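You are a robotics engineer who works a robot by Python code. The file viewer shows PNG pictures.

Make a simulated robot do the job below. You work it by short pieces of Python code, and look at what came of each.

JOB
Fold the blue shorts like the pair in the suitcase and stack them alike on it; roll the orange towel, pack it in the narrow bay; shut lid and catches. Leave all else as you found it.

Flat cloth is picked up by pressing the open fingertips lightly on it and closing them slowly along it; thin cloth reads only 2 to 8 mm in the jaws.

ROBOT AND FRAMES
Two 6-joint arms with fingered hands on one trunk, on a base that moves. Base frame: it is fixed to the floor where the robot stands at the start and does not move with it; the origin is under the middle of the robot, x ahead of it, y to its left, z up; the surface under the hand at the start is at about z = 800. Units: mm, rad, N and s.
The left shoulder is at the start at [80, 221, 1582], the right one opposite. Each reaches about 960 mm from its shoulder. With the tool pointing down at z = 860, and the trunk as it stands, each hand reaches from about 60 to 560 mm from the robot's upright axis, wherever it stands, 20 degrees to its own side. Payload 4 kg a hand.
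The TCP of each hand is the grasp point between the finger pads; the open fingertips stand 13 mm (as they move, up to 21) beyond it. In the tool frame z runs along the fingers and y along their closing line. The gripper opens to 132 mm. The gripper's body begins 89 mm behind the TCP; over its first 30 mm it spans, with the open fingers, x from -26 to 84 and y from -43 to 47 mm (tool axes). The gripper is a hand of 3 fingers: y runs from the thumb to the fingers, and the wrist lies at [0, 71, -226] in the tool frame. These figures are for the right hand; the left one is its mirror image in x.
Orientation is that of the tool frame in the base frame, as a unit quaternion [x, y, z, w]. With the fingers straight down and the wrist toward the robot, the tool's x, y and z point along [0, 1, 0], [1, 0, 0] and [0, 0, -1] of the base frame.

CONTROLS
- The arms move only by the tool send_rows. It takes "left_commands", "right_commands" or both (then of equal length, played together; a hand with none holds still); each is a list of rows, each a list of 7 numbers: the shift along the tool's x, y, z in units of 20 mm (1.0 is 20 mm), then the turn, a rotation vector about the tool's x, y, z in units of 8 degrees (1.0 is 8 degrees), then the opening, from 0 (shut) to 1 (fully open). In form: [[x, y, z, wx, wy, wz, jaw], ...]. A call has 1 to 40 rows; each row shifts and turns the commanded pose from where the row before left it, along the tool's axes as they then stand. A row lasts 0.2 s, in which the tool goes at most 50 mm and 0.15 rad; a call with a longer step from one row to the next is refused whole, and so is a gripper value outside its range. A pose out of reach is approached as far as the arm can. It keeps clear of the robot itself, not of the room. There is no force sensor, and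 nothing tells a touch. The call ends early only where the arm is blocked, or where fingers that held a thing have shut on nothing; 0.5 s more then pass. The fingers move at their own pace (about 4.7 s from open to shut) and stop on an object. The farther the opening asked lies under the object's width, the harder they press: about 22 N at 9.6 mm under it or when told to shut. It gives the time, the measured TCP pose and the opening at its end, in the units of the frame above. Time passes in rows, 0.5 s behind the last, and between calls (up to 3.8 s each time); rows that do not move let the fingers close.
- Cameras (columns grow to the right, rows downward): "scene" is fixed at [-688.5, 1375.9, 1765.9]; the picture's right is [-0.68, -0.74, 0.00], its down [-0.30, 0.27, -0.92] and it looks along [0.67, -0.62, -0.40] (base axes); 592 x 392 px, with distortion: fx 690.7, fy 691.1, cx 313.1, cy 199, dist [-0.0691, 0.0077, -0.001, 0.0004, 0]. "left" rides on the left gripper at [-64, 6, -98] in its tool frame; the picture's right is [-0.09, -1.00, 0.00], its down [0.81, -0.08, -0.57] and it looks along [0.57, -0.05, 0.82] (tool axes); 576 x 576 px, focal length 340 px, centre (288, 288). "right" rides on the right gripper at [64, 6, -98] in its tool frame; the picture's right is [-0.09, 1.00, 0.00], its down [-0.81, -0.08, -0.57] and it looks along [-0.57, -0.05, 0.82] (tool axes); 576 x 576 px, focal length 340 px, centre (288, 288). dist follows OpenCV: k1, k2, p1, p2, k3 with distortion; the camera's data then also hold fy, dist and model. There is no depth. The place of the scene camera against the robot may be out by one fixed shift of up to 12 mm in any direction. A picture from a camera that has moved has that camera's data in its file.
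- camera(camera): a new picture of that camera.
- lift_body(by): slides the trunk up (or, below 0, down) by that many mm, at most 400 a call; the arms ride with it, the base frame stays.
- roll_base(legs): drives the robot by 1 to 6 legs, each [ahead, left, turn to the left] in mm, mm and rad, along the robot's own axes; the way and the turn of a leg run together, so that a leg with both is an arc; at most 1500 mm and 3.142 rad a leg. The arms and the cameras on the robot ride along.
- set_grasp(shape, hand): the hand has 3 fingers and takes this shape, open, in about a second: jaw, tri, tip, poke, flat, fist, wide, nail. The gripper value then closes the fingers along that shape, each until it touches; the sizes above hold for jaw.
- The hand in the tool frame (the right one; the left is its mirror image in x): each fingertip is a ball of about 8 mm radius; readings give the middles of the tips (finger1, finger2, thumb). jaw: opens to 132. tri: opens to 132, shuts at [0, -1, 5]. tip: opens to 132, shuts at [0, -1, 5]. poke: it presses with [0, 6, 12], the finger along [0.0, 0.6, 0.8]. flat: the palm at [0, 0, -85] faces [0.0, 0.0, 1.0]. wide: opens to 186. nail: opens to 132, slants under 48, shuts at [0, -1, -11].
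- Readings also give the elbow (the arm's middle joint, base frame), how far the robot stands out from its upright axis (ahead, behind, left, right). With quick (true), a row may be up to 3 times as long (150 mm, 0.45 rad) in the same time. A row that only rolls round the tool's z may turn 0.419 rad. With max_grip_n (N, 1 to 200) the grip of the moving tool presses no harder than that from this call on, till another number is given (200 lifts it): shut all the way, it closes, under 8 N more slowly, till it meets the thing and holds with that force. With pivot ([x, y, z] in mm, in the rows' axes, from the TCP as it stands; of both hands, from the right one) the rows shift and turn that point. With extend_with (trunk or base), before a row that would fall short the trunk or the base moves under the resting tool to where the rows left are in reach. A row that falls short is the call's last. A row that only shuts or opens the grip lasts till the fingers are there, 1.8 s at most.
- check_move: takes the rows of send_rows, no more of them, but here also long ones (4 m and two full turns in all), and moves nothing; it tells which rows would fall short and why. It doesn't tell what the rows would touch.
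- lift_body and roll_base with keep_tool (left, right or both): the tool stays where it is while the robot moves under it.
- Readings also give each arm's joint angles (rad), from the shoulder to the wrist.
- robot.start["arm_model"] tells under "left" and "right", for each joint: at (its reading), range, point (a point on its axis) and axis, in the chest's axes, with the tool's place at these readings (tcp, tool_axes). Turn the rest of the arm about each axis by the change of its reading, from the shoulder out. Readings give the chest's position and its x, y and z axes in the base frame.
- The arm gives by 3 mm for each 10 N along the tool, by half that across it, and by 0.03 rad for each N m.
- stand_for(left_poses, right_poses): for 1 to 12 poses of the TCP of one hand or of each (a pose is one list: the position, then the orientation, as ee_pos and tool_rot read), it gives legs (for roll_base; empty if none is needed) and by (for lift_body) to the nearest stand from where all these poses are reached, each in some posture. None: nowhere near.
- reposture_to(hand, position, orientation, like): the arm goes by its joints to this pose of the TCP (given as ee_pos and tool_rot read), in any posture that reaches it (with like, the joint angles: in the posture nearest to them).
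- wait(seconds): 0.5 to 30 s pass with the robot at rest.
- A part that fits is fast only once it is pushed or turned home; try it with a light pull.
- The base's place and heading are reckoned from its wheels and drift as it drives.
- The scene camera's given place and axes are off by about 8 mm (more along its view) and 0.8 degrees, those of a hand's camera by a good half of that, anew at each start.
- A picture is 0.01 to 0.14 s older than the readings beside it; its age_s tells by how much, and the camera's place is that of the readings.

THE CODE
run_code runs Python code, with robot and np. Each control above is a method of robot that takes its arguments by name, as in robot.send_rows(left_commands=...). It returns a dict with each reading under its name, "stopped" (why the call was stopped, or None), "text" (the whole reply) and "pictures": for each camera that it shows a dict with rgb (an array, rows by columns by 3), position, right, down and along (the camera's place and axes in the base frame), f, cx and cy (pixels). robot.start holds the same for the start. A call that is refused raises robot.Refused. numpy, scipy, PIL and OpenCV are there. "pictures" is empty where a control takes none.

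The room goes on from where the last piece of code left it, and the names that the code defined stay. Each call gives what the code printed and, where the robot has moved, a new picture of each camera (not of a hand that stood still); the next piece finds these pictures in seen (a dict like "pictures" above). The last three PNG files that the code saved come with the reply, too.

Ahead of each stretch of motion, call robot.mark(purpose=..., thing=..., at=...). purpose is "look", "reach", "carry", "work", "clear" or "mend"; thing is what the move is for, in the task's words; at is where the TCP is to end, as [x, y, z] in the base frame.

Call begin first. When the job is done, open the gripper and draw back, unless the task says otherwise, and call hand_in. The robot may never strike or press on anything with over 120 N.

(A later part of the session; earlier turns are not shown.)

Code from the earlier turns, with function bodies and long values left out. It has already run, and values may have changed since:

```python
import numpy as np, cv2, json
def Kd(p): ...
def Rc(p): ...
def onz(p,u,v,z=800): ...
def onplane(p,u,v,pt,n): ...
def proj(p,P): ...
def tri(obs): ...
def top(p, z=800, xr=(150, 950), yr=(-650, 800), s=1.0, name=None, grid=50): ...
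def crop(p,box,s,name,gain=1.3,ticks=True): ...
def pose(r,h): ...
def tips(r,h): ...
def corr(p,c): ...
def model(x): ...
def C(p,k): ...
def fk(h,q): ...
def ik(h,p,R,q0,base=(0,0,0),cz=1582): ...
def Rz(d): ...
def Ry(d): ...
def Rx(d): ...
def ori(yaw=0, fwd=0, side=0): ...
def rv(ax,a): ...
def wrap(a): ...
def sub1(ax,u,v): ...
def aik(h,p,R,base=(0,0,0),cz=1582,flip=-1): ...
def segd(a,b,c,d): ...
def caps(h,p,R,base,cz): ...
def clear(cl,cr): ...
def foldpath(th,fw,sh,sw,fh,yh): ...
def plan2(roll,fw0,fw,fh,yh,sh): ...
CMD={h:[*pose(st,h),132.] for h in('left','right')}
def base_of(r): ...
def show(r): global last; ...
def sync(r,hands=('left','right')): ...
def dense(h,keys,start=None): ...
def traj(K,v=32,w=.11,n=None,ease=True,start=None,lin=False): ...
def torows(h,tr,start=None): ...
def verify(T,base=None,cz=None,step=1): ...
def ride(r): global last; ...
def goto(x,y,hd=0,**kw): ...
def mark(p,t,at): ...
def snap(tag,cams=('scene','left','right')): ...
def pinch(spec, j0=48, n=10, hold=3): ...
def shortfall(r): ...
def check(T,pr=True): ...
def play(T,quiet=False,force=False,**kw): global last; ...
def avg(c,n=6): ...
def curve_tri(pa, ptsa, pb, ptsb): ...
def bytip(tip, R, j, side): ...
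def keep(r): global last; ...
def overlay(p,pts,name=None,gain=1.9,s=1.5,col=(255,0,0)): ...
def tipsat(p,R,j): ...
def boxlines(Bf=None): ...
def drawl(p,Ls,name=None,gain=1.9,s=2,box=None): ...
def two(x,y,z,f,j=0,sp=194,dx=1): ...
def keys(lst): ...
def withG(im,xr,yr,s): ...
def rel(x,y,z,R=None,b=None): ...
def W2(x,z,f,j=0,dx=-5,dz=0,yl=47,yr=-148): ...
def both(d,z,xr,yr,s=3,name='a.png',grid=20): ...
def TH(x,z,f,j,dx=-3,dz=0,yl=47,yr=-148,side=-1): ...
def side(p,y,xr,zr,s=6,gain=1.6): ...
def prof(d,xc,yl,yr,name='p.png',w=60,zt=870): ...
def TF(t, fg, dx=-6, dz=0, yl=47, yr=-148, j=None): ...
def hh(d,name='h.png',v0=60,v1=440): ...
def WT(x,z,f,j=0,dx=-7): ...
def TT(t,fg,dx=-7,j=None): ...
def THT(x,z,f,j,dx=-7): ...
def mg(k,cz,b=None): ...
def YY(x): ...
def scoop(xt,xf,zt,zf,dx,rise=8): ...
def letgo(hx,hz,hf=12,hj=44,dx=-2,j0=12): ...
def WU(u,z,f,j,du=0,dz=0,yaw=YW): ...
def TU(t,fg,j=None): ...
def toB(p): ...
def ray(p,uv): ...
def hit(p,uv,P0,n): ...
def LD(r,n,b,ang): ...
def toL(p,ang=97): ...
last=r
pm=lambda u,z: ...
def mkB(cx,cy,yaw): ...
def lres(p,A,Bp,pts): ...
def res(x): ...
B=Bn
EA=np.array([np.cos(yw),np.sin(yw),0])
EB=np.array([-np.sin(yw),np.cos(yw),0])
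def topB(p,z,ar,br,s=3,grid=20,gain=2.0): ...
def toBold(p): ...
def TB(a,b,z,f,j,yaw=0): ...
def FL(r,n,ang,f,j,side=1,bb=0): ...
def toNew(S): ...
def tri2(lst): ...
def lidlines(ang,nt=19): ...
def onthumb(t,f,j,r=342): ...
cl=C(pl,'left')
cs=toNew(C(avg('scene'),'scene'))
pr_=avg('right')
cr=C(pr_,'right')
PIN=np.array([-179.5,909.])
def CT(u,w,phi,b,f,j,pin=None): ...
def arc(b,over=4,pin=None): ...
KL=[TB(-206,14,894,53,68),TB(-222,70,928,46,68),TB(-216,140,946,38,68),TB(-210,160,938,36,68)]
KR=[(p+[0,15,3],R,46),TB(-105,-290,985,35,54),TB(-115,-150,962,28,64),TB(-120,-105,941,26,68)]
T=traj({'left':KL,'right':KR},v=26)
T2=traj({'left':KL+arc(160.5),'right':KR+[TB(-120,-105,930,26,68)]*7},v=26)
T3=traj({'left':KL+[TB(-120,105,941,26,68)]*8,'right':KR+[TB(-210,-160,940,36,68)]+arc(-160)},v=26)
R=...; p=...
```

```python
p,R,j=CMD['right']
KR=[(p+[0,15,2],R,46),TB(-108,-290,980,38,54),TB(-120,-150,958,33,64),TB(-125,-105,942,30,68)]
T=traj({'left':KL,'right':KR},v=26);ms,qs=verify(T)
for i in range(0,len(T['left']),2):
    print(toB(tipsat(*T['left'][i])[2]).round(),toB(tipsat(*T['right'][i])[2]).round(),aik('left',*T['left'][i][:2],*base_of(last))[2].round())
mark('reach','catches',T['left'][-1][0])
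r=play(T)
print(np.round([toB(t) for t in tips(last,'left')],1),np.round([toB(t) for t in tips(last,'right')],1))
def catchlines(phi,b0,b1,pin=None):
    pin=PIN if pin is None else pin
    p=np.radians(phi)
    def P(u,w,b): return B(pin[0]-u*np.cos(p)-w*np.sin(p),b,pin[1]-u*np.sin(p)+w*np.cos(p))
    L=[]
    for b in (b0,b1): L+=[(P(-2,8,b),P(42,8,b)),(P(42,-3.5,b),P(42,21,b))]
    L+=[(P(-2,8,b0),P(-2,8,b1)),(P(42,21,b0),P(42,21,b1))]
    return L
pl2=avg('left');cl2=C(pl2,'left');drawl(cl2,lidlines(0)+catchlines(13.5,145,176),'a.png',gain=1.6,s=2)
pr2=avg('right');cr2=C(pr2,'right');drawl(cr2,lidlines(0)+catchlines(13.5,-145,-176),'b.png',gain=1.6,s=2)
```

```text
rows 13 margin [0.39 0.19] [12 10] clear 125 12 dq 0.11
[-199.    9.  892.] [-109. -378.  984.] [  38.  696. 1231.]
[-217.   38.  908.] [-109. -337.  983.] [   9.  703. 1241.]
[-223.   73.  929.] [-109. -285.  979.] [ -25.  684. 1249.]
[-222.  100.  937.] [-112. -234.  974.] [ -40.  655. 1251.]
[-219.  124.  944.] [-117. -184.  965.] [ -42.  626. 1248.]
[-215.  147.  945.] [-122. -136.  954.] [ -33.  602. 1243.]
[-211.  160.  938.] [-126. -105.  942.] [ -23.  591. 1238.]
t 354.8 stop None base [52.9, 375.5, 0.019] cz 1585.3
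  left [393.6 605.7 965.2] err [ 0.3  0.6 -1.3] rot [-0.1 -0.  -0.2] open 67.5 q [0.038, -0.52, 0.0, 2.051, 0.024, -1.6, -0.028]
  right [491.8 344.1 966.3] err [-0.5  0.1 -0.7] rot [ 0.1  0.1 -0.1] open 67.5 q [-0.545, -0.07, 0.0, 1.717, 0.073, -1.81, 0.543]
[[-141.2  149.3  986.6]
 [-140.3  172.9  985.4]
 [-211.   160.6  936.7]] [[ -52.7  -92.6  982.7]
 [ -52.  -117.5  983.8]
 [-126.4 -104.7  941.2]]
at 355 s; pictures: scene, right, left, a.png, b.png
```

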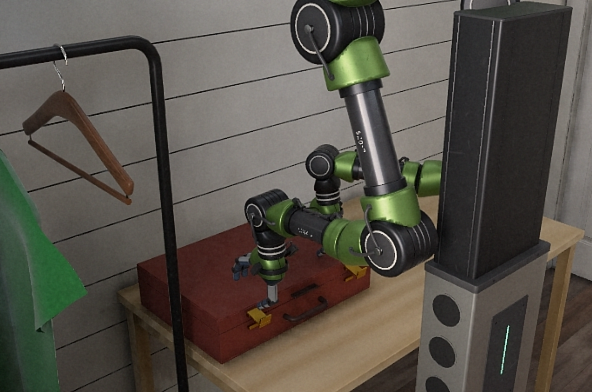

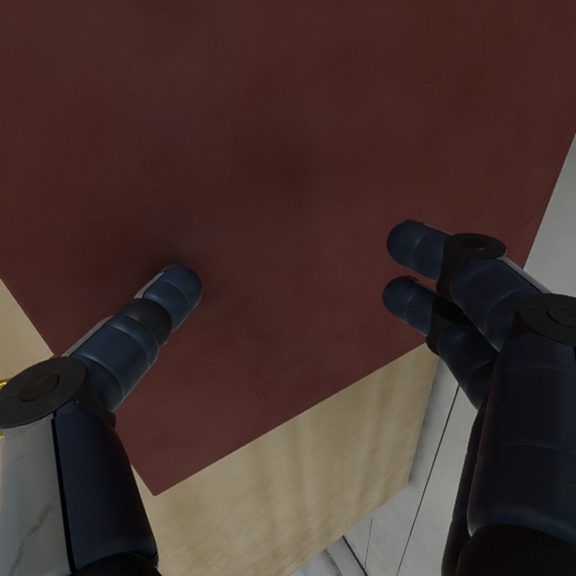

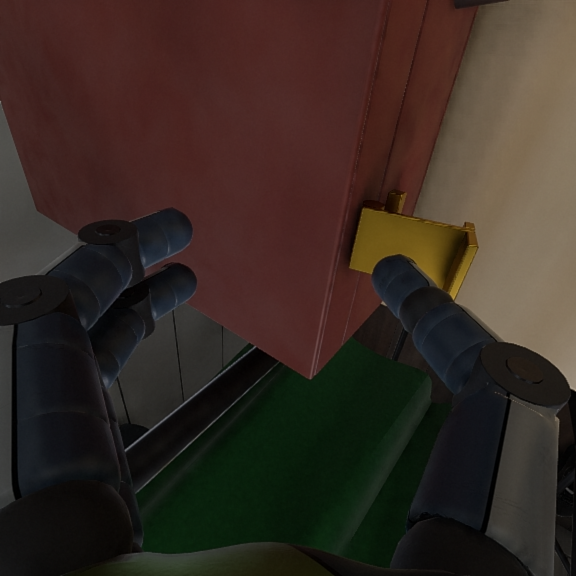

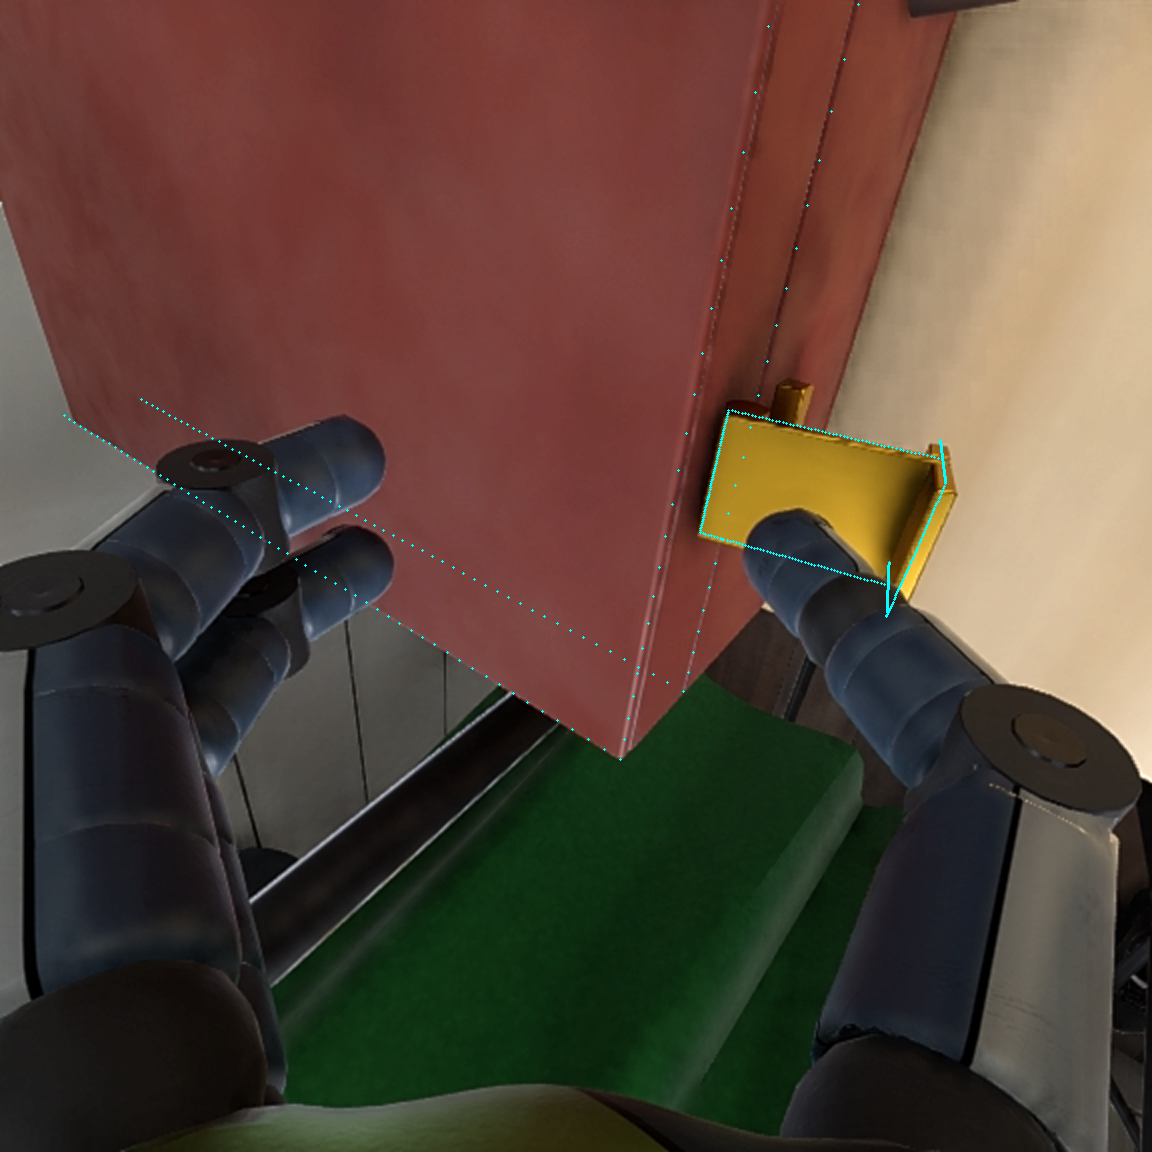

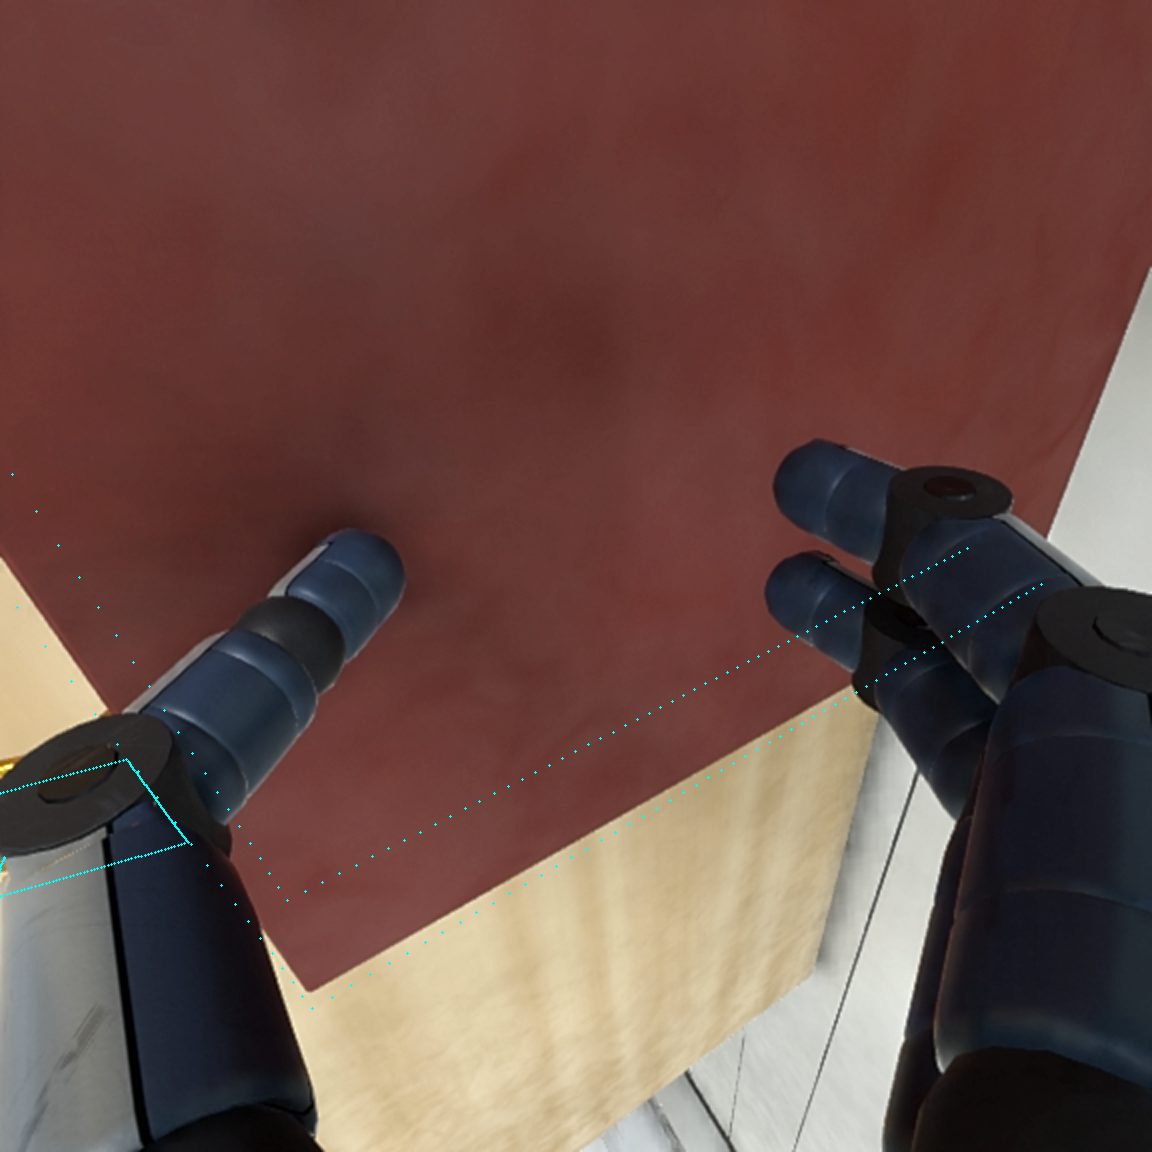

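```python
A_=arc(160.5,over=3)
T=traj({'left':A_,'right':[TB(-125,-105,930.5,30,68)]*len(A_)},v=7.5,w=.06);verify(T)
mark('work','catches',T['left'][-1][0])
r=play(T)
print(np.round([toB(t) for t in tips(last,'left')],1),np.round([toB(t) for t in tips(last,'right')],1))
print(toB(tipsat(*CMD['left'])[2]).round(1),toB(tipsat(*CMD['right'])[2]).round(1))
pl3=avg('left');cl3=C(pl3,'left');drawl(cl3,lidlines(0)+catchlines(90,145,176),'a.png',gain=1.8,s=4,box=(280,130,540,390))
crop(cl3,(300,150,480,330),6,'b.png',2.0)
cs=toNew(C(avg('scene'),'scene'));crop(cs,(225,285,295,345),14,'c.png',1.5)
```

```text
rows 10 margin [0.4 0.2] [0 0] clear 125 0 dq 0.1
t 357.5 stop None base [52.8, 375.5, 0.019] cz 1585.4
  left [397.5 606.1 913.5] err [-5.4 -0.2  0.2] rot [-0.1  0.6 -0.2] open 69.0 q [0.066, -0.574, 0.0, 1.848, 0.049, -1.114, -0.077]
  right [491.1 344.4 959.9] err [-1.2  0.4  4.4] rot [ 0.1  0.3 -0. ] open 66.0 q [-0.543, -0.063, 0.0, 1.689, 0.075, -1.794, 0.538]
[[-143.3  149.8  943. ]
 [-142.1  173.4  941.8]
 [-198.9  160.9  877.3]] [[ -53.4  -92.3  976.2]
 [ -52.6 -117.2  977.3]
 [-126.5 -104.3  936.3]]
[-193.2  160.5  877.7] [-125.8 -105.   930.4]
at 357 s; pictures: scene, right, left, a.png, b.png, c.png
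```

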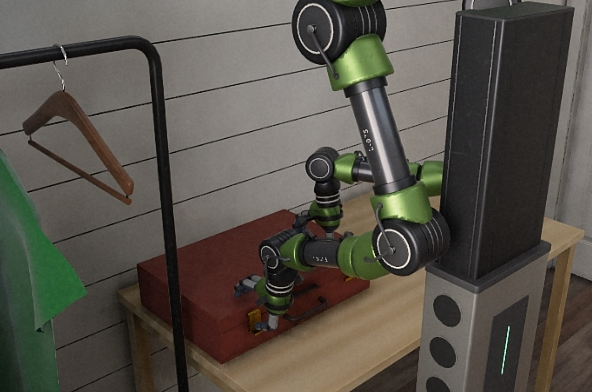

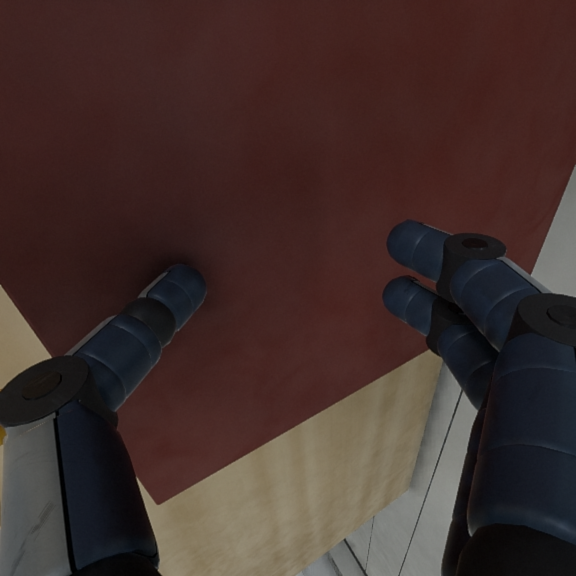

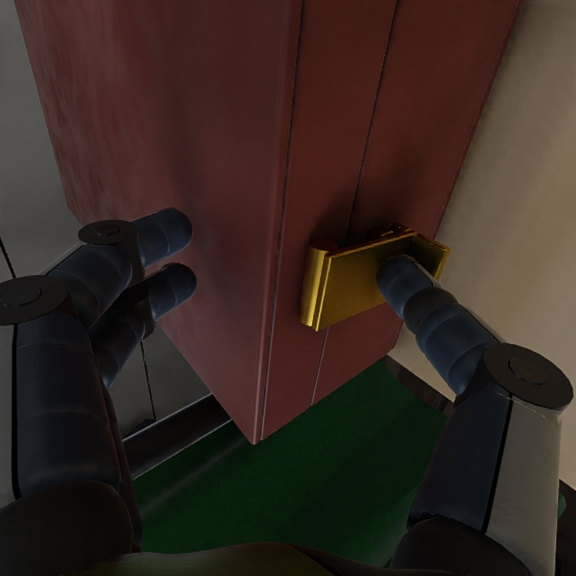

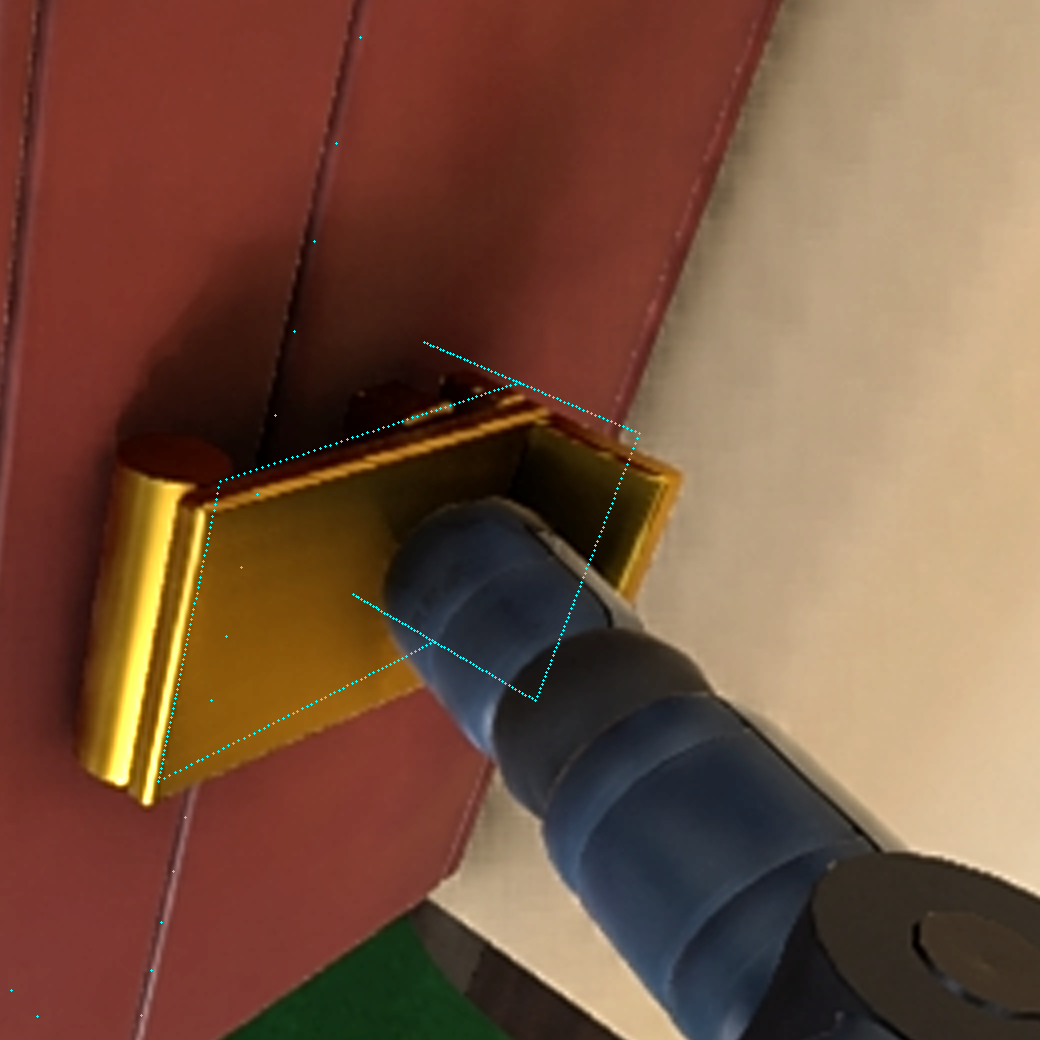

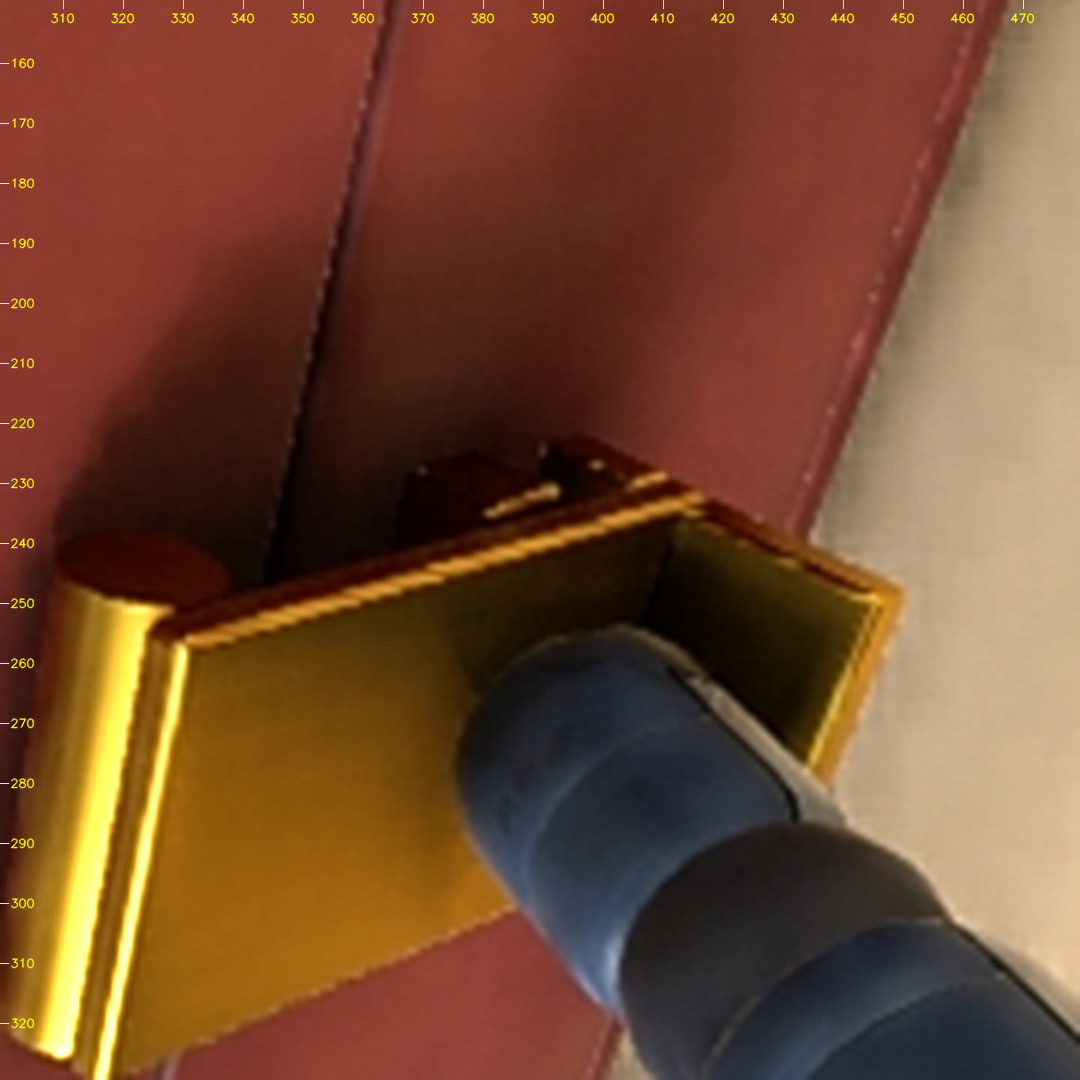

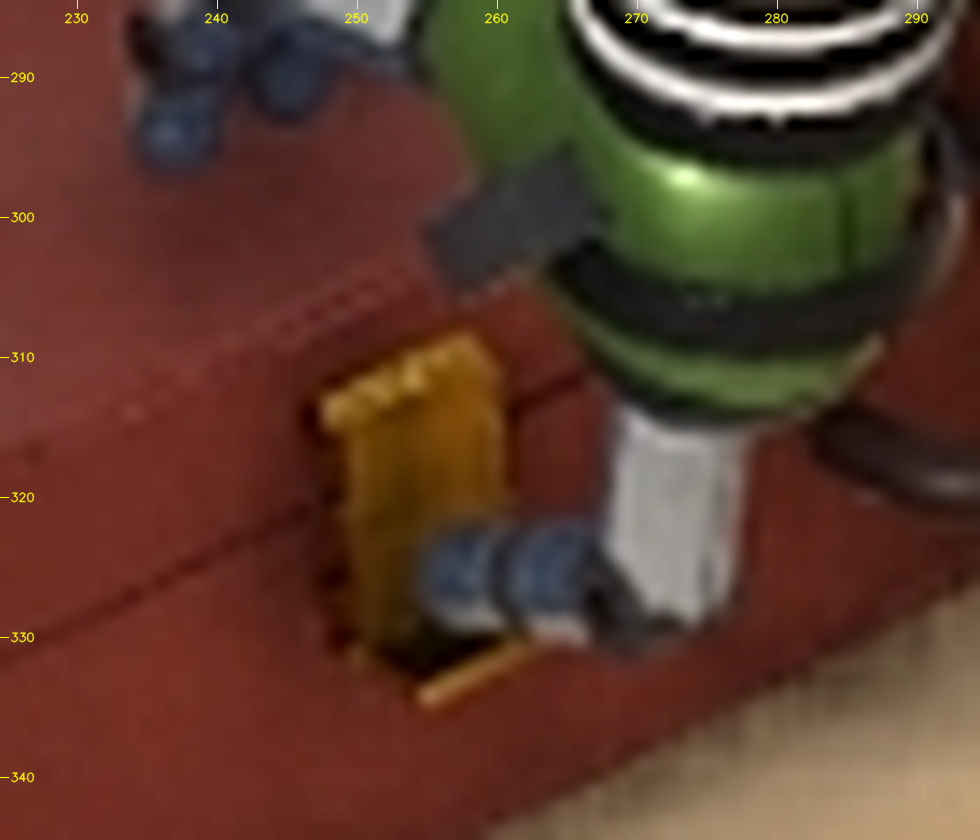

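```python
X,e=tri2([(cl,(304.5,482.5),1),(cl3,(323.3,244),1)]);print('pin',toB(X).round(1),e)
X,e=tri2([(cl,(292.3,488.5),1),(cl2,(364.5,207),1)]);print('root open',toB(X).round(1),e)
X,e=tri2([(cl,(348,459.5),1),(cl2,(395,193.5),1)]);print('keeper top out',toB(X).round(1),e)
for bb in (145,146.5,148):
    print(bb)
    for nm,uv in [('pin',(323.3,244)),('root outer',(330.5,257.5)),('plate end outer',(416.5,232.7)),('plate/lip inner corner',(411,235.5)),('lip tip top',(446,249)),('lip tip bot',(450,248)),('hook tip top',(389.5,224.5)),('hook tip bot',(397,222.3)),('keeper bot out',(392.5,231)),('keeper top out',(380.5,235.3)),('keeper bot in',(378.5,224.8)),('keeper top in',(367,229))]:
        print('  ',nm,toB(hit(cl3,uv,B(0,bb,0),EB)).round(1))
crop(cl3,(355,210,435,260),14,'a.png',4.5)
crop(cl2,(350,180,490,310),8,'b.png',2.2)
```

```text
pin [-179.4  147.1  908.2] [0.6, 0.6]
root open [-179.1  146.   917. ] [0.8, 0.8]
keeper top out [-180.3  149.2  874.9] [1.5, 1.5]
145
   pin [-182.6  145.   911.2]
   root outer [-190.4  145.   916. ]
   plate end outer [-193.3  145.   871.1]
   plate/lip inner corner [-193.7  145.   875.7]
   lip tip top [-206.8  145.   874. ]
   lip tip bot [-207.2  145.   871.8]
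   hook tip top [-183.2  145.   874.4]
   hook tip bot [-183.2  145.   869.3]
   keeper bot out [-187.7  145.   878.8]
   keeper top out [-187.8  145.   886.7]
   keeper bot in [-181.2  145.   879. ]
   keeper top in [-181.7  145.   886.7]
146.5
   pin [-180.6  146.5  908.7]
   root outer [-188.6  146.5  913.7]
   plate end outer [-191.5  146.5  867.4]
   plate/lip inner corner [-192.   146.5  872.1]
   lip tip top [-205.5  146.5  870.4]
   lip tip bot [-205.9  146.5  868. ]
   hook tip top [-181.1  146.5  870.7]
   hook tip bot [-181.2  146.5  865.5]
   keeper bot out [-185.7  146.5  875.3]
   keeper top out [-185.9  146.5  883.4]
   keeper bot in [-179.1  146.5  875.5]
   keeper top in [-179.6  146.5  883.5]
148
   pin [-178.5  148.   906.2]
   root outer [-186.8  148.   911.3]
   plate end outer [-189.8  148.   863.6]
   plate/lip inner corner [-190.3  148.   868.5]
   lip tip top [-204.2  148.   866.7]
   lip tip bot [-204.6  148.   864.3]
   hook tip top [-179.1  148.   867.1]
   hook tip bot [-179.1  148.   861.7]
   keeper bot out [-183.8  148.   871.8]
   keeper top out [-184.   148.   880.2]
   keeper bot in [-177.  148.  872.]
   keeper top in [-177.5  148.   880.2]
at 357 s; pictures: a.png, b.png
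```

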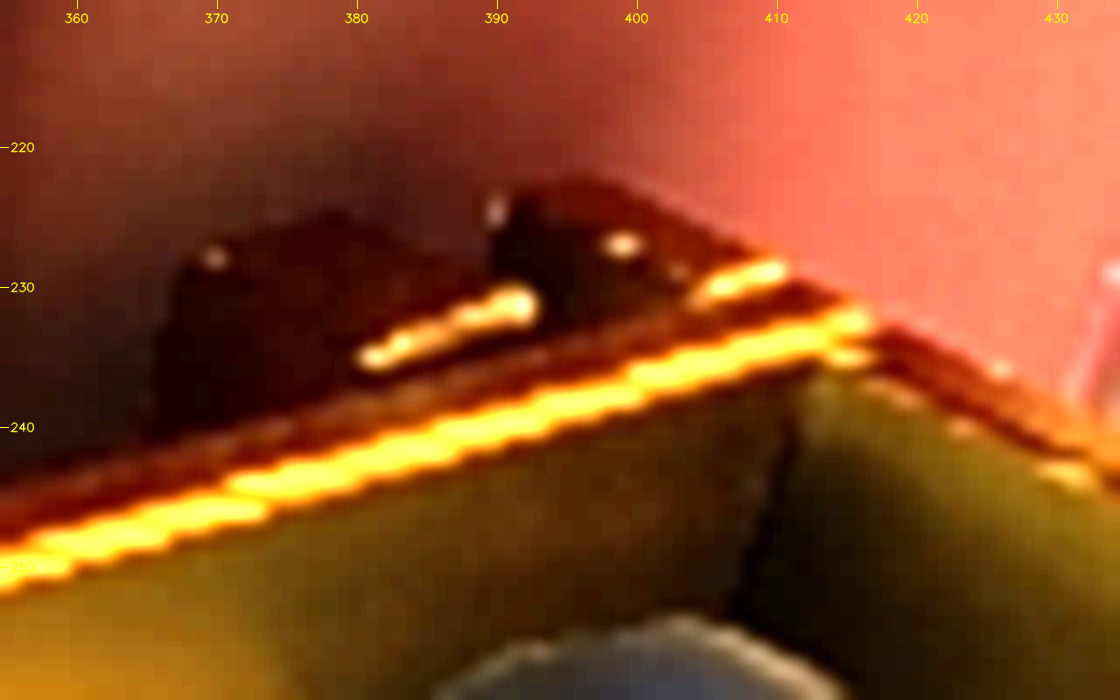

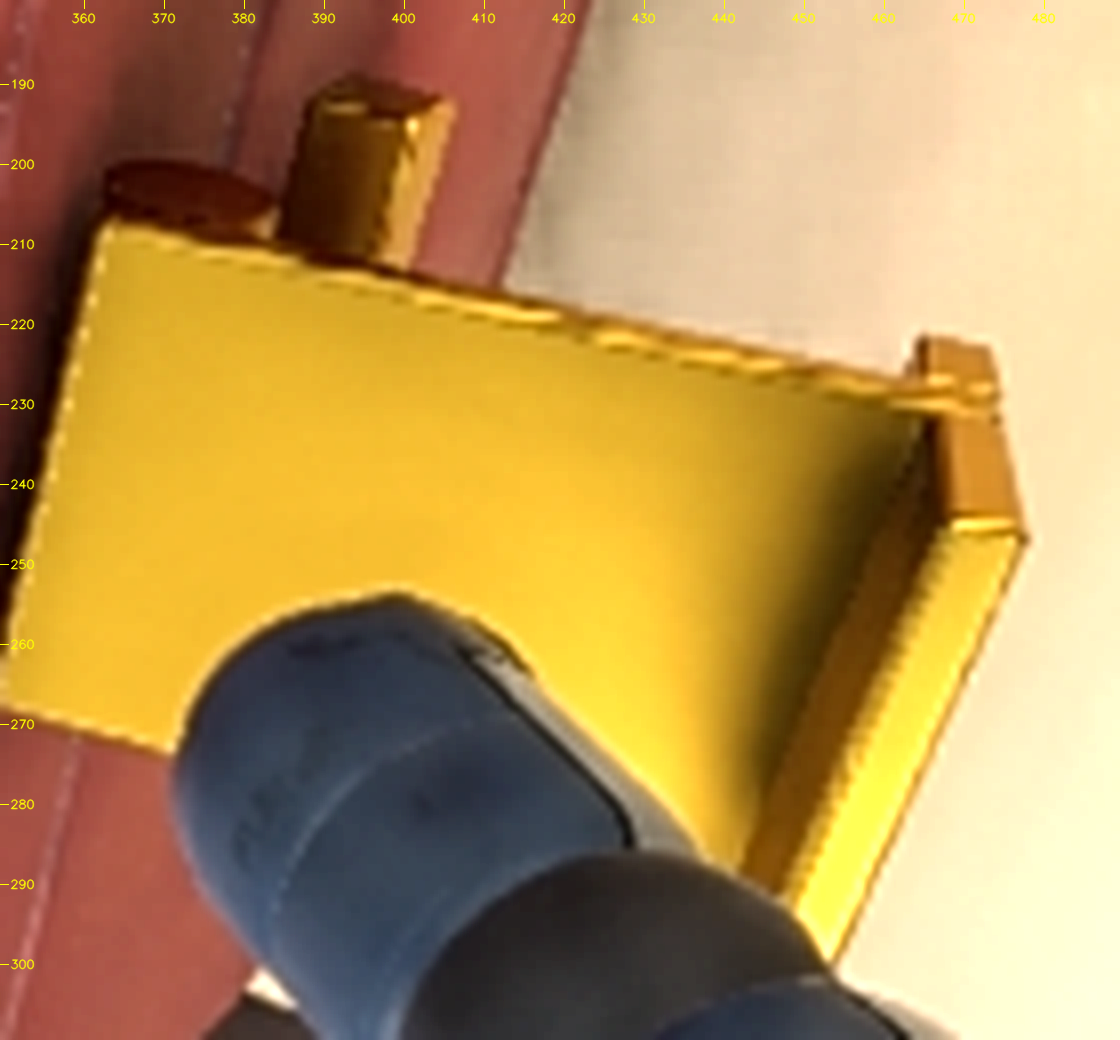

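```python
T=traj({'left':[CT(31,16-7,90,160.5,50,68)],'right':[TB(-125,-105,929,30,68)]},n=2,ease=False)
mark('work','catches',T['left'][-1][0])
r=play(T)
print(np.round([toB(t) for t in tips(last,'left')],1),np.round([toB(t) for t in tips(last,'right')],1))
print(toB(tipsat(*CMD['left'])[2]).round(1),toB(tipsat(*CMD['right'])[2]).round(1))
pl4=avg('left');cl4=C(pl4,'left')
crop(cl4,(300,150,480,330),6,'b.png',2.0);crop(cl4,(355,210,435,260),14,'a.png',4.5)
```

```text
t 358.6 stop None base [52.8, 375.5, 0.019] cz 1585.5
  left [398.5 606.  913.5] err [-8.4 -0.5  0.2] rot [-0.1  1.2 -0.2] open 69.6 q [0.063, -0.567, 0.0, 1.848, 0.047, -1.131, -0.073]
  right [491.3 344.4 960. ] err [-1.   0.4  6. ] rot [ 0.1  0.3 -0. ] open 66.3 q [-0.541, -0.059, 0.0, 1.688, 0.075, -1.792, 0.536]
[[-142.   149.7  942.7]
 [-140.8  173.2  941.4]
 [-200.3  160.7  877.6]] [[ -53.2  -92.3  976.3]
 [ -52.4 -117.2  977.4]
 [-126.3 -104.4  936.4]]
[-189.2  160.5  877.7] [-125.8 -105.   928.9]
at 359 s; pictures: scene, b.png, a.png
```

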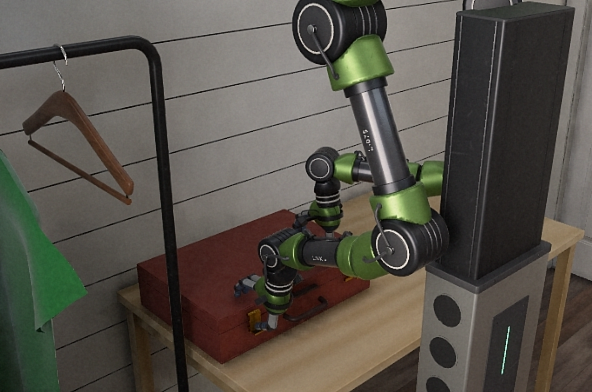

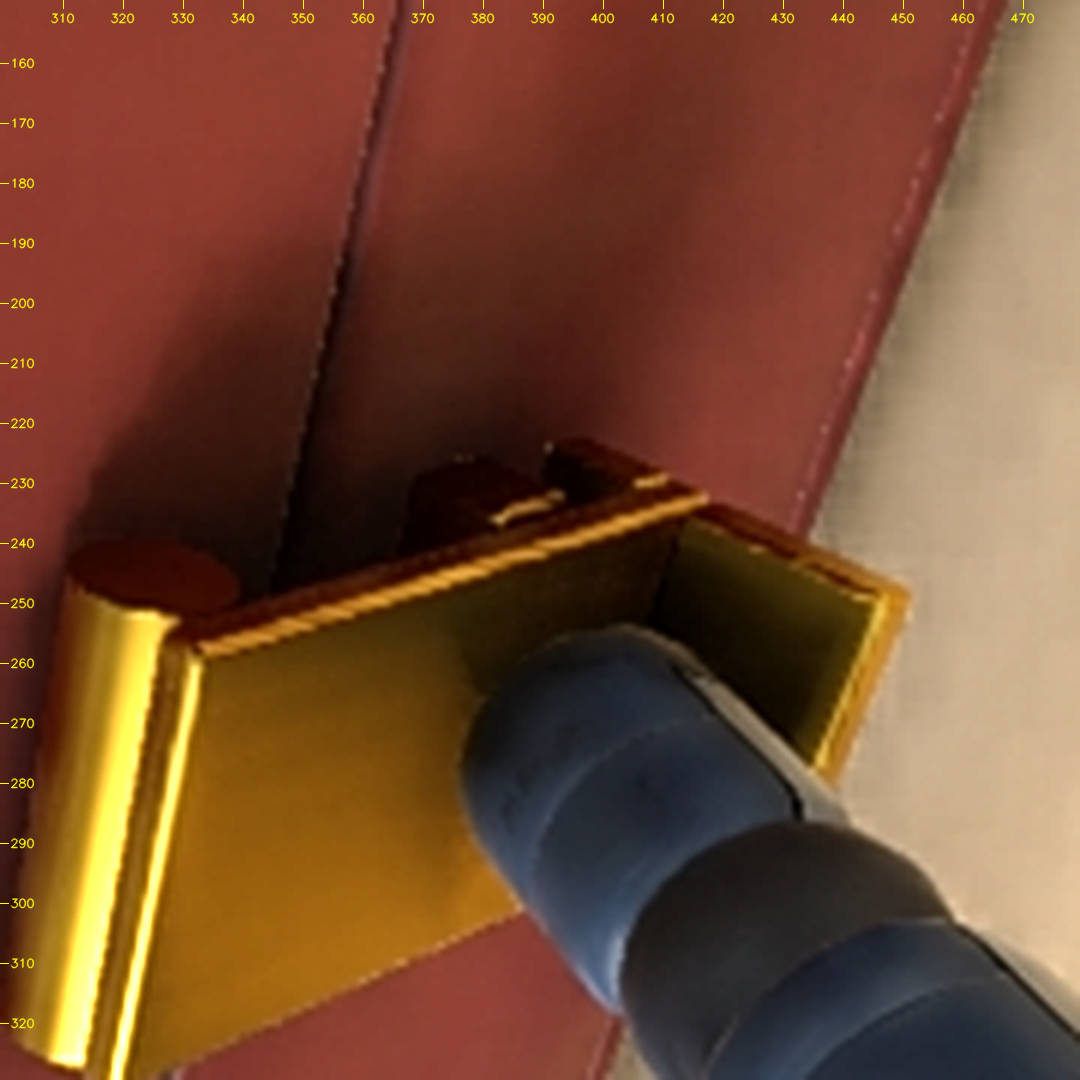

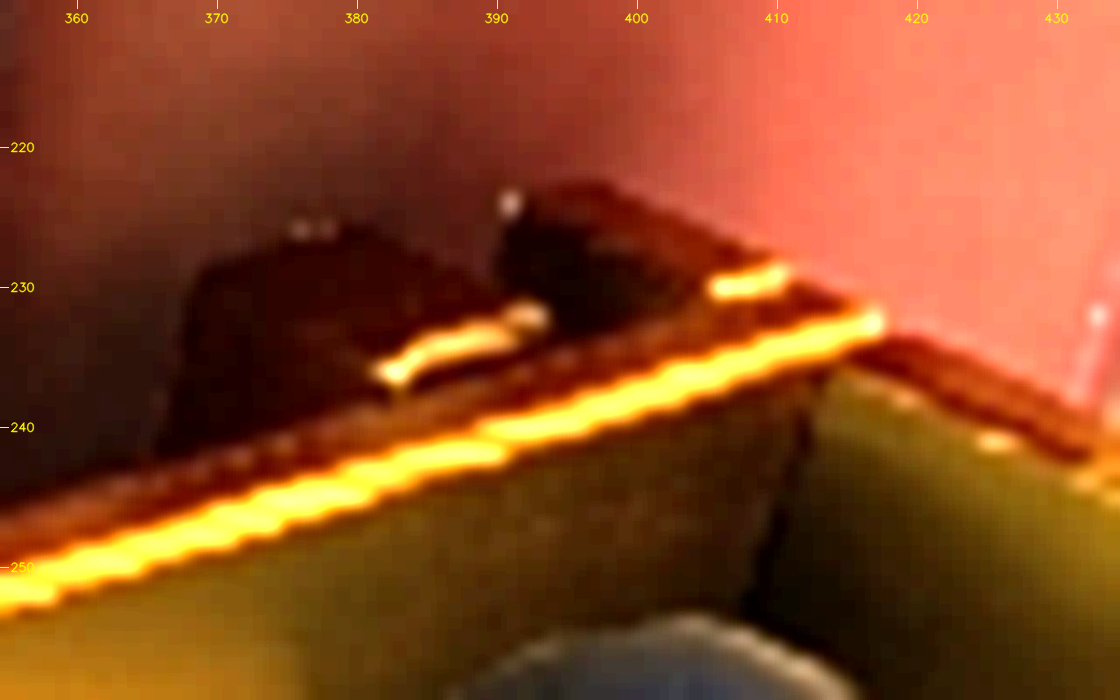

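```python
from scipy.ndimage import map_coordinates,gaussian_filter
def fitedge(p,A,Bp,mode='grad',w=3,ch=None,n=40):
    im=p['rgb'].astype(float);g=im.sum(2) if ch is None else ch(im)
    A=np.array(A,float);Bp=np.array(Bp,float);d=(Bp-A)/np.linalg.norm(Bp-A);nn=np.array([-d[1],d[0]]);pts=[]
    ss=np.arange(-w,w+.01,.1)
    for t in np.linspace(0,1,n):
        c=A+t*(Bp-A);q=c[None]+ss[:,None]*nn
        v=map_coordinates(gaussian_filter(g,.6),[q[:,1],q[:,0]],order=3)
        sc=np.abs(np.gradient(v)) if mode=='grad' else v
        pts.append(c+ss[np.argmax(sc)]*nn)
    pts=np.array(pts)
    for it in range(3):
        m=pts.mean(0);u=np.linalg.svd(pts-m)[2];res=(pts-m)@u[1];pts=pts[np.abs(res)<max(2*res.std(),.2)]
    dd=u[0]*np.sign(u[0]@d);return m+dd*((A-m)@dd),m+dd*((Bp-m)@dd),res.std()
def angle_in_plane(p,e,b):
    P=toB(hit(p,e[0],B(0,b,0),EB));Q=toB(hit(p,e[1],B(0,b,0),EB));return round(np.degrees(np.arctan2(-(Q[2]-P[2]),-(Q[0]-P[0]))),1),P.round(1),Q.round(1),round(e[2],2)
yel=lambda im: im[...,1]*2-im[...,2]*2
for nm,p,o in (('cl3',cl3,0),('cl4',cl4,1)):
    print(nm,'near',angle_in_plane(p,fitedge(p,(336+o,255+o),(408+o,234.7+o*.5),'ridge'),146.5))
    print(nm,'far',angle_in_plane(p,fitedge(p,(326+2*o,326.5+o),(382+o,302.5+o),'grad',ch=yel),176.5))
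crop(cl4,(230,300,440,460),5,'a.png',2.0)
print('open near',angle_in_plane(cl2,fitedge(cl2,(385,212.5),(455,228),'ridge'),146.5), angle_in_plane(cl,fitedge(cl,(296,492),(350,544),'ridge'),146.5))
```

```text
cl3 near (np.float64(86.6), array([-188.6,  146.5,  911. ]), array([-190.9,  146.5,  872.4]), np.float64(0.15))
cl3 far (np.float64(85.9), array([-189.2,  176.5,  909. ]), array([-191.5,  176.5,  877. ]), np.float64(0.07))
cl4 near (np.float64(87.0), array([-188.7,  146.5,  911.6]), array([-190.8,  146.5,  872.5]), np.float64(0.16))
cl4 far (np.float64(86.3), array([-189.3,  176.5,  908.9]), array([-191.3,  176.5,  877.1]), np.float64(0.08))
open near (np.float64(29.9), array([-189.5,  146.5,  916.8]), array([-215.5,  146.5,  901.9]), np.float64(0.86)) (np.float64(14.4), array([-180.8,  146.5,  916.3]), array([-216.7,  146.5,  907.1]), np.float64(0.29))
at 359 s; pictures: a.png
```

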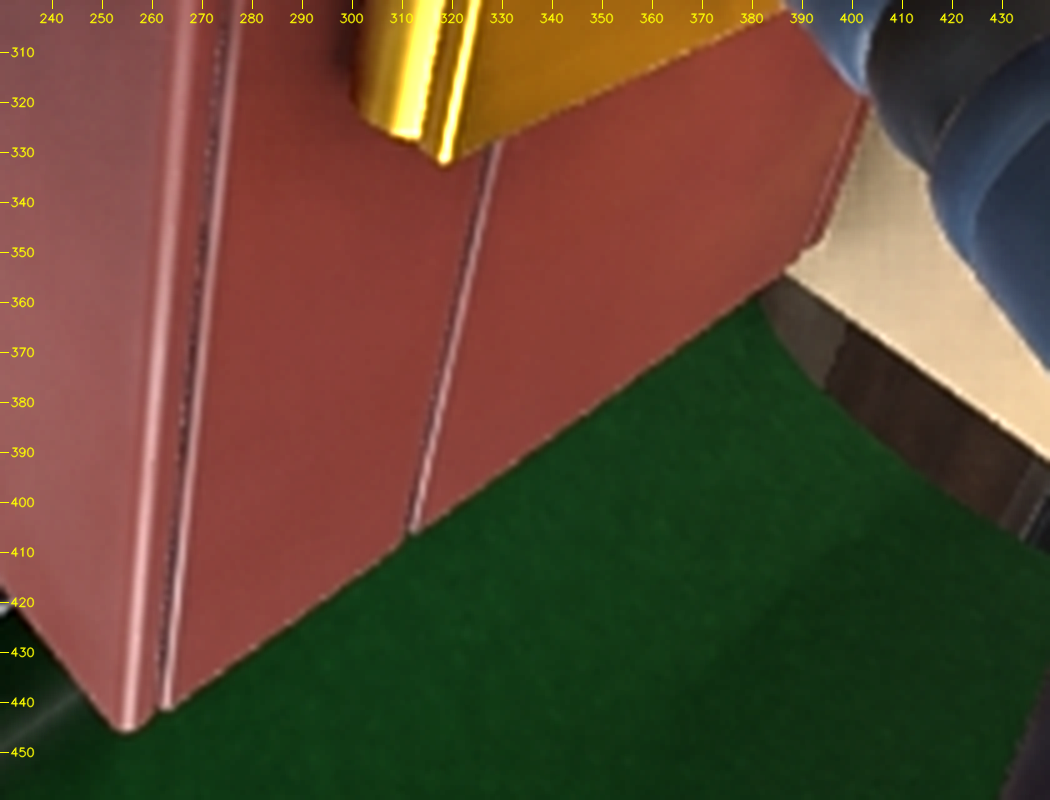

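```python
red=lambda im: im[...,0]*2-im[...,1]*2
print('corner base',angle_in_plane(cl4,fitedge(cl4,(316,404),(378,360),'grad',ch=red),251))
print('corner lid',angle_in_plane(cl4,fitedge(cl4,(267,439),(308,410),'grad',ch=red),251))
print('corner base cl',angle_in_plane(cl,fitedge(cl,(330,511),(367,481.5),'grad',ch=red),251))
print(last['text'])
```

```text
corner base (np.float64(90.0), array([-176.6,  251. ,  886.2]), array([-176.6,  251. ,  828.4]), np.float64(0.06))
corner lid (np.float64(90.0), array([-176.6,  251. ,  920.7]), array([-176.6,  251. ,  892.5]), np.float64(0.09))
corner base cl (np.float64(89.9), array([-175.3,  251. ,  860.1]), array([-175.4,  251. ,  814.7]), np.float64(0.05))
time: 358.6
left_ee_pos: [398.5, 606.0, 913.5]
left_tool_rot: [0.631, 0.657, 0.285, 0.299]
left_opening: 69.6
left_shape: jaw
left_fingertips: [[-11.9, 42.3, 4.6], [11.7, 42.5, 5.5], [0.3, -44.9, 3.3]]
left_joint angles: [0.063, -0.567, 0.0, 1.848, 0.047, -1.131, -0.073]
left_elbow: [-39.0, 584.0, 1249.0]
right_ee_pos: [491.3, 344.4, 960.0]
right_tool_rot: [0.669, 0.698, 0.178, 0.185]
right_opening: 66.3
right_shape: jaw
right_fingertips: [[11.8, 41.5, 4.7], [-13.1, 42.6, 4.6], [0.1, -41.8, 3.3]]
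right_joint angles: [-0.541, -0.059, 0.0, 1.688, 0.075, -1.792, 0.536]
right_elbow: [152.0, 164.0, 1209.0]
left joints allow a turn about the tool's z of: [2.793, -0.349]
right joints allow a turn about the tool's z of: [2.094, -3.665]
trunk travel left (down, up): [-838.0, 2.0]
robot x, y, heading: [52.8, 375.5, 0.019]
stands out: [490.0, 290.0, 300.0, 320.0]
chest position: [51.6, 375.2, 1585.5]
chest axes: [[0.9998, 0.0198, 0.0018], [-0.0198, 0.9998, 0.0002], [-0.0018, -0.0002, 1.0]]
at 359 s; pictures: none, as the robot has not moved
```

```python
T=traj({'left':[CT(35,16-12,90,160.5,50,68)],'right':[TB(-125,-105,927.5,30,68)]},n=3,ease=False)
mark('work','catches',T['left'][-1][0])
r=play(T)
print(np.round([toB(t) for t in tips(last,'left')],1),np.round([toB(t) for t in tips(last,'right')],1))
print(toB(tipsat(*CMD['left'])[2]).round(1),toB(tipsat(*CMD['right'])[2]).round(1))
pl5=avg('left');cl5=C(pl5,'left')
crop(cl5,(230,150,480,460),4,'b.png',2.0);crop(cl5,(355,210,435,260),14,'a.png',4.5)
```

```text
t 359.6 stop None base [52.8, 375.5, 0.019] cz 1585.5
  left [399.7 606.  910.2] err [-12.2  -0.7   0.9] rot [-0.1  1.7 -0.2] open 67.2 q [0.065, -0.555, 0.0, 1.834, 0.047, -1.138, -0.073]
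  right [491.2 344.4 960.2] err [-1.1  0.4  7.7] rot [ 0.1  0.2 -0.1] open 66.3 q [-0.541, -0.059, 0.0, 1.686, 0.075, -1.791, 0.536]
[[-140.6  149.6  939.1]
 [-139.3  173.2  937.9]
 [-198.1  160.2  875.9]] [[ -53.3  -92.3  976.5]
 [ -52.5 -117.2  977.6]
 [-126.4 -104.3  936.6]]
[-184.2  160.5  873.7] [-125.8 -105.   927.4]
at 360 s; pictures: scene, left, b.png, a.png
```

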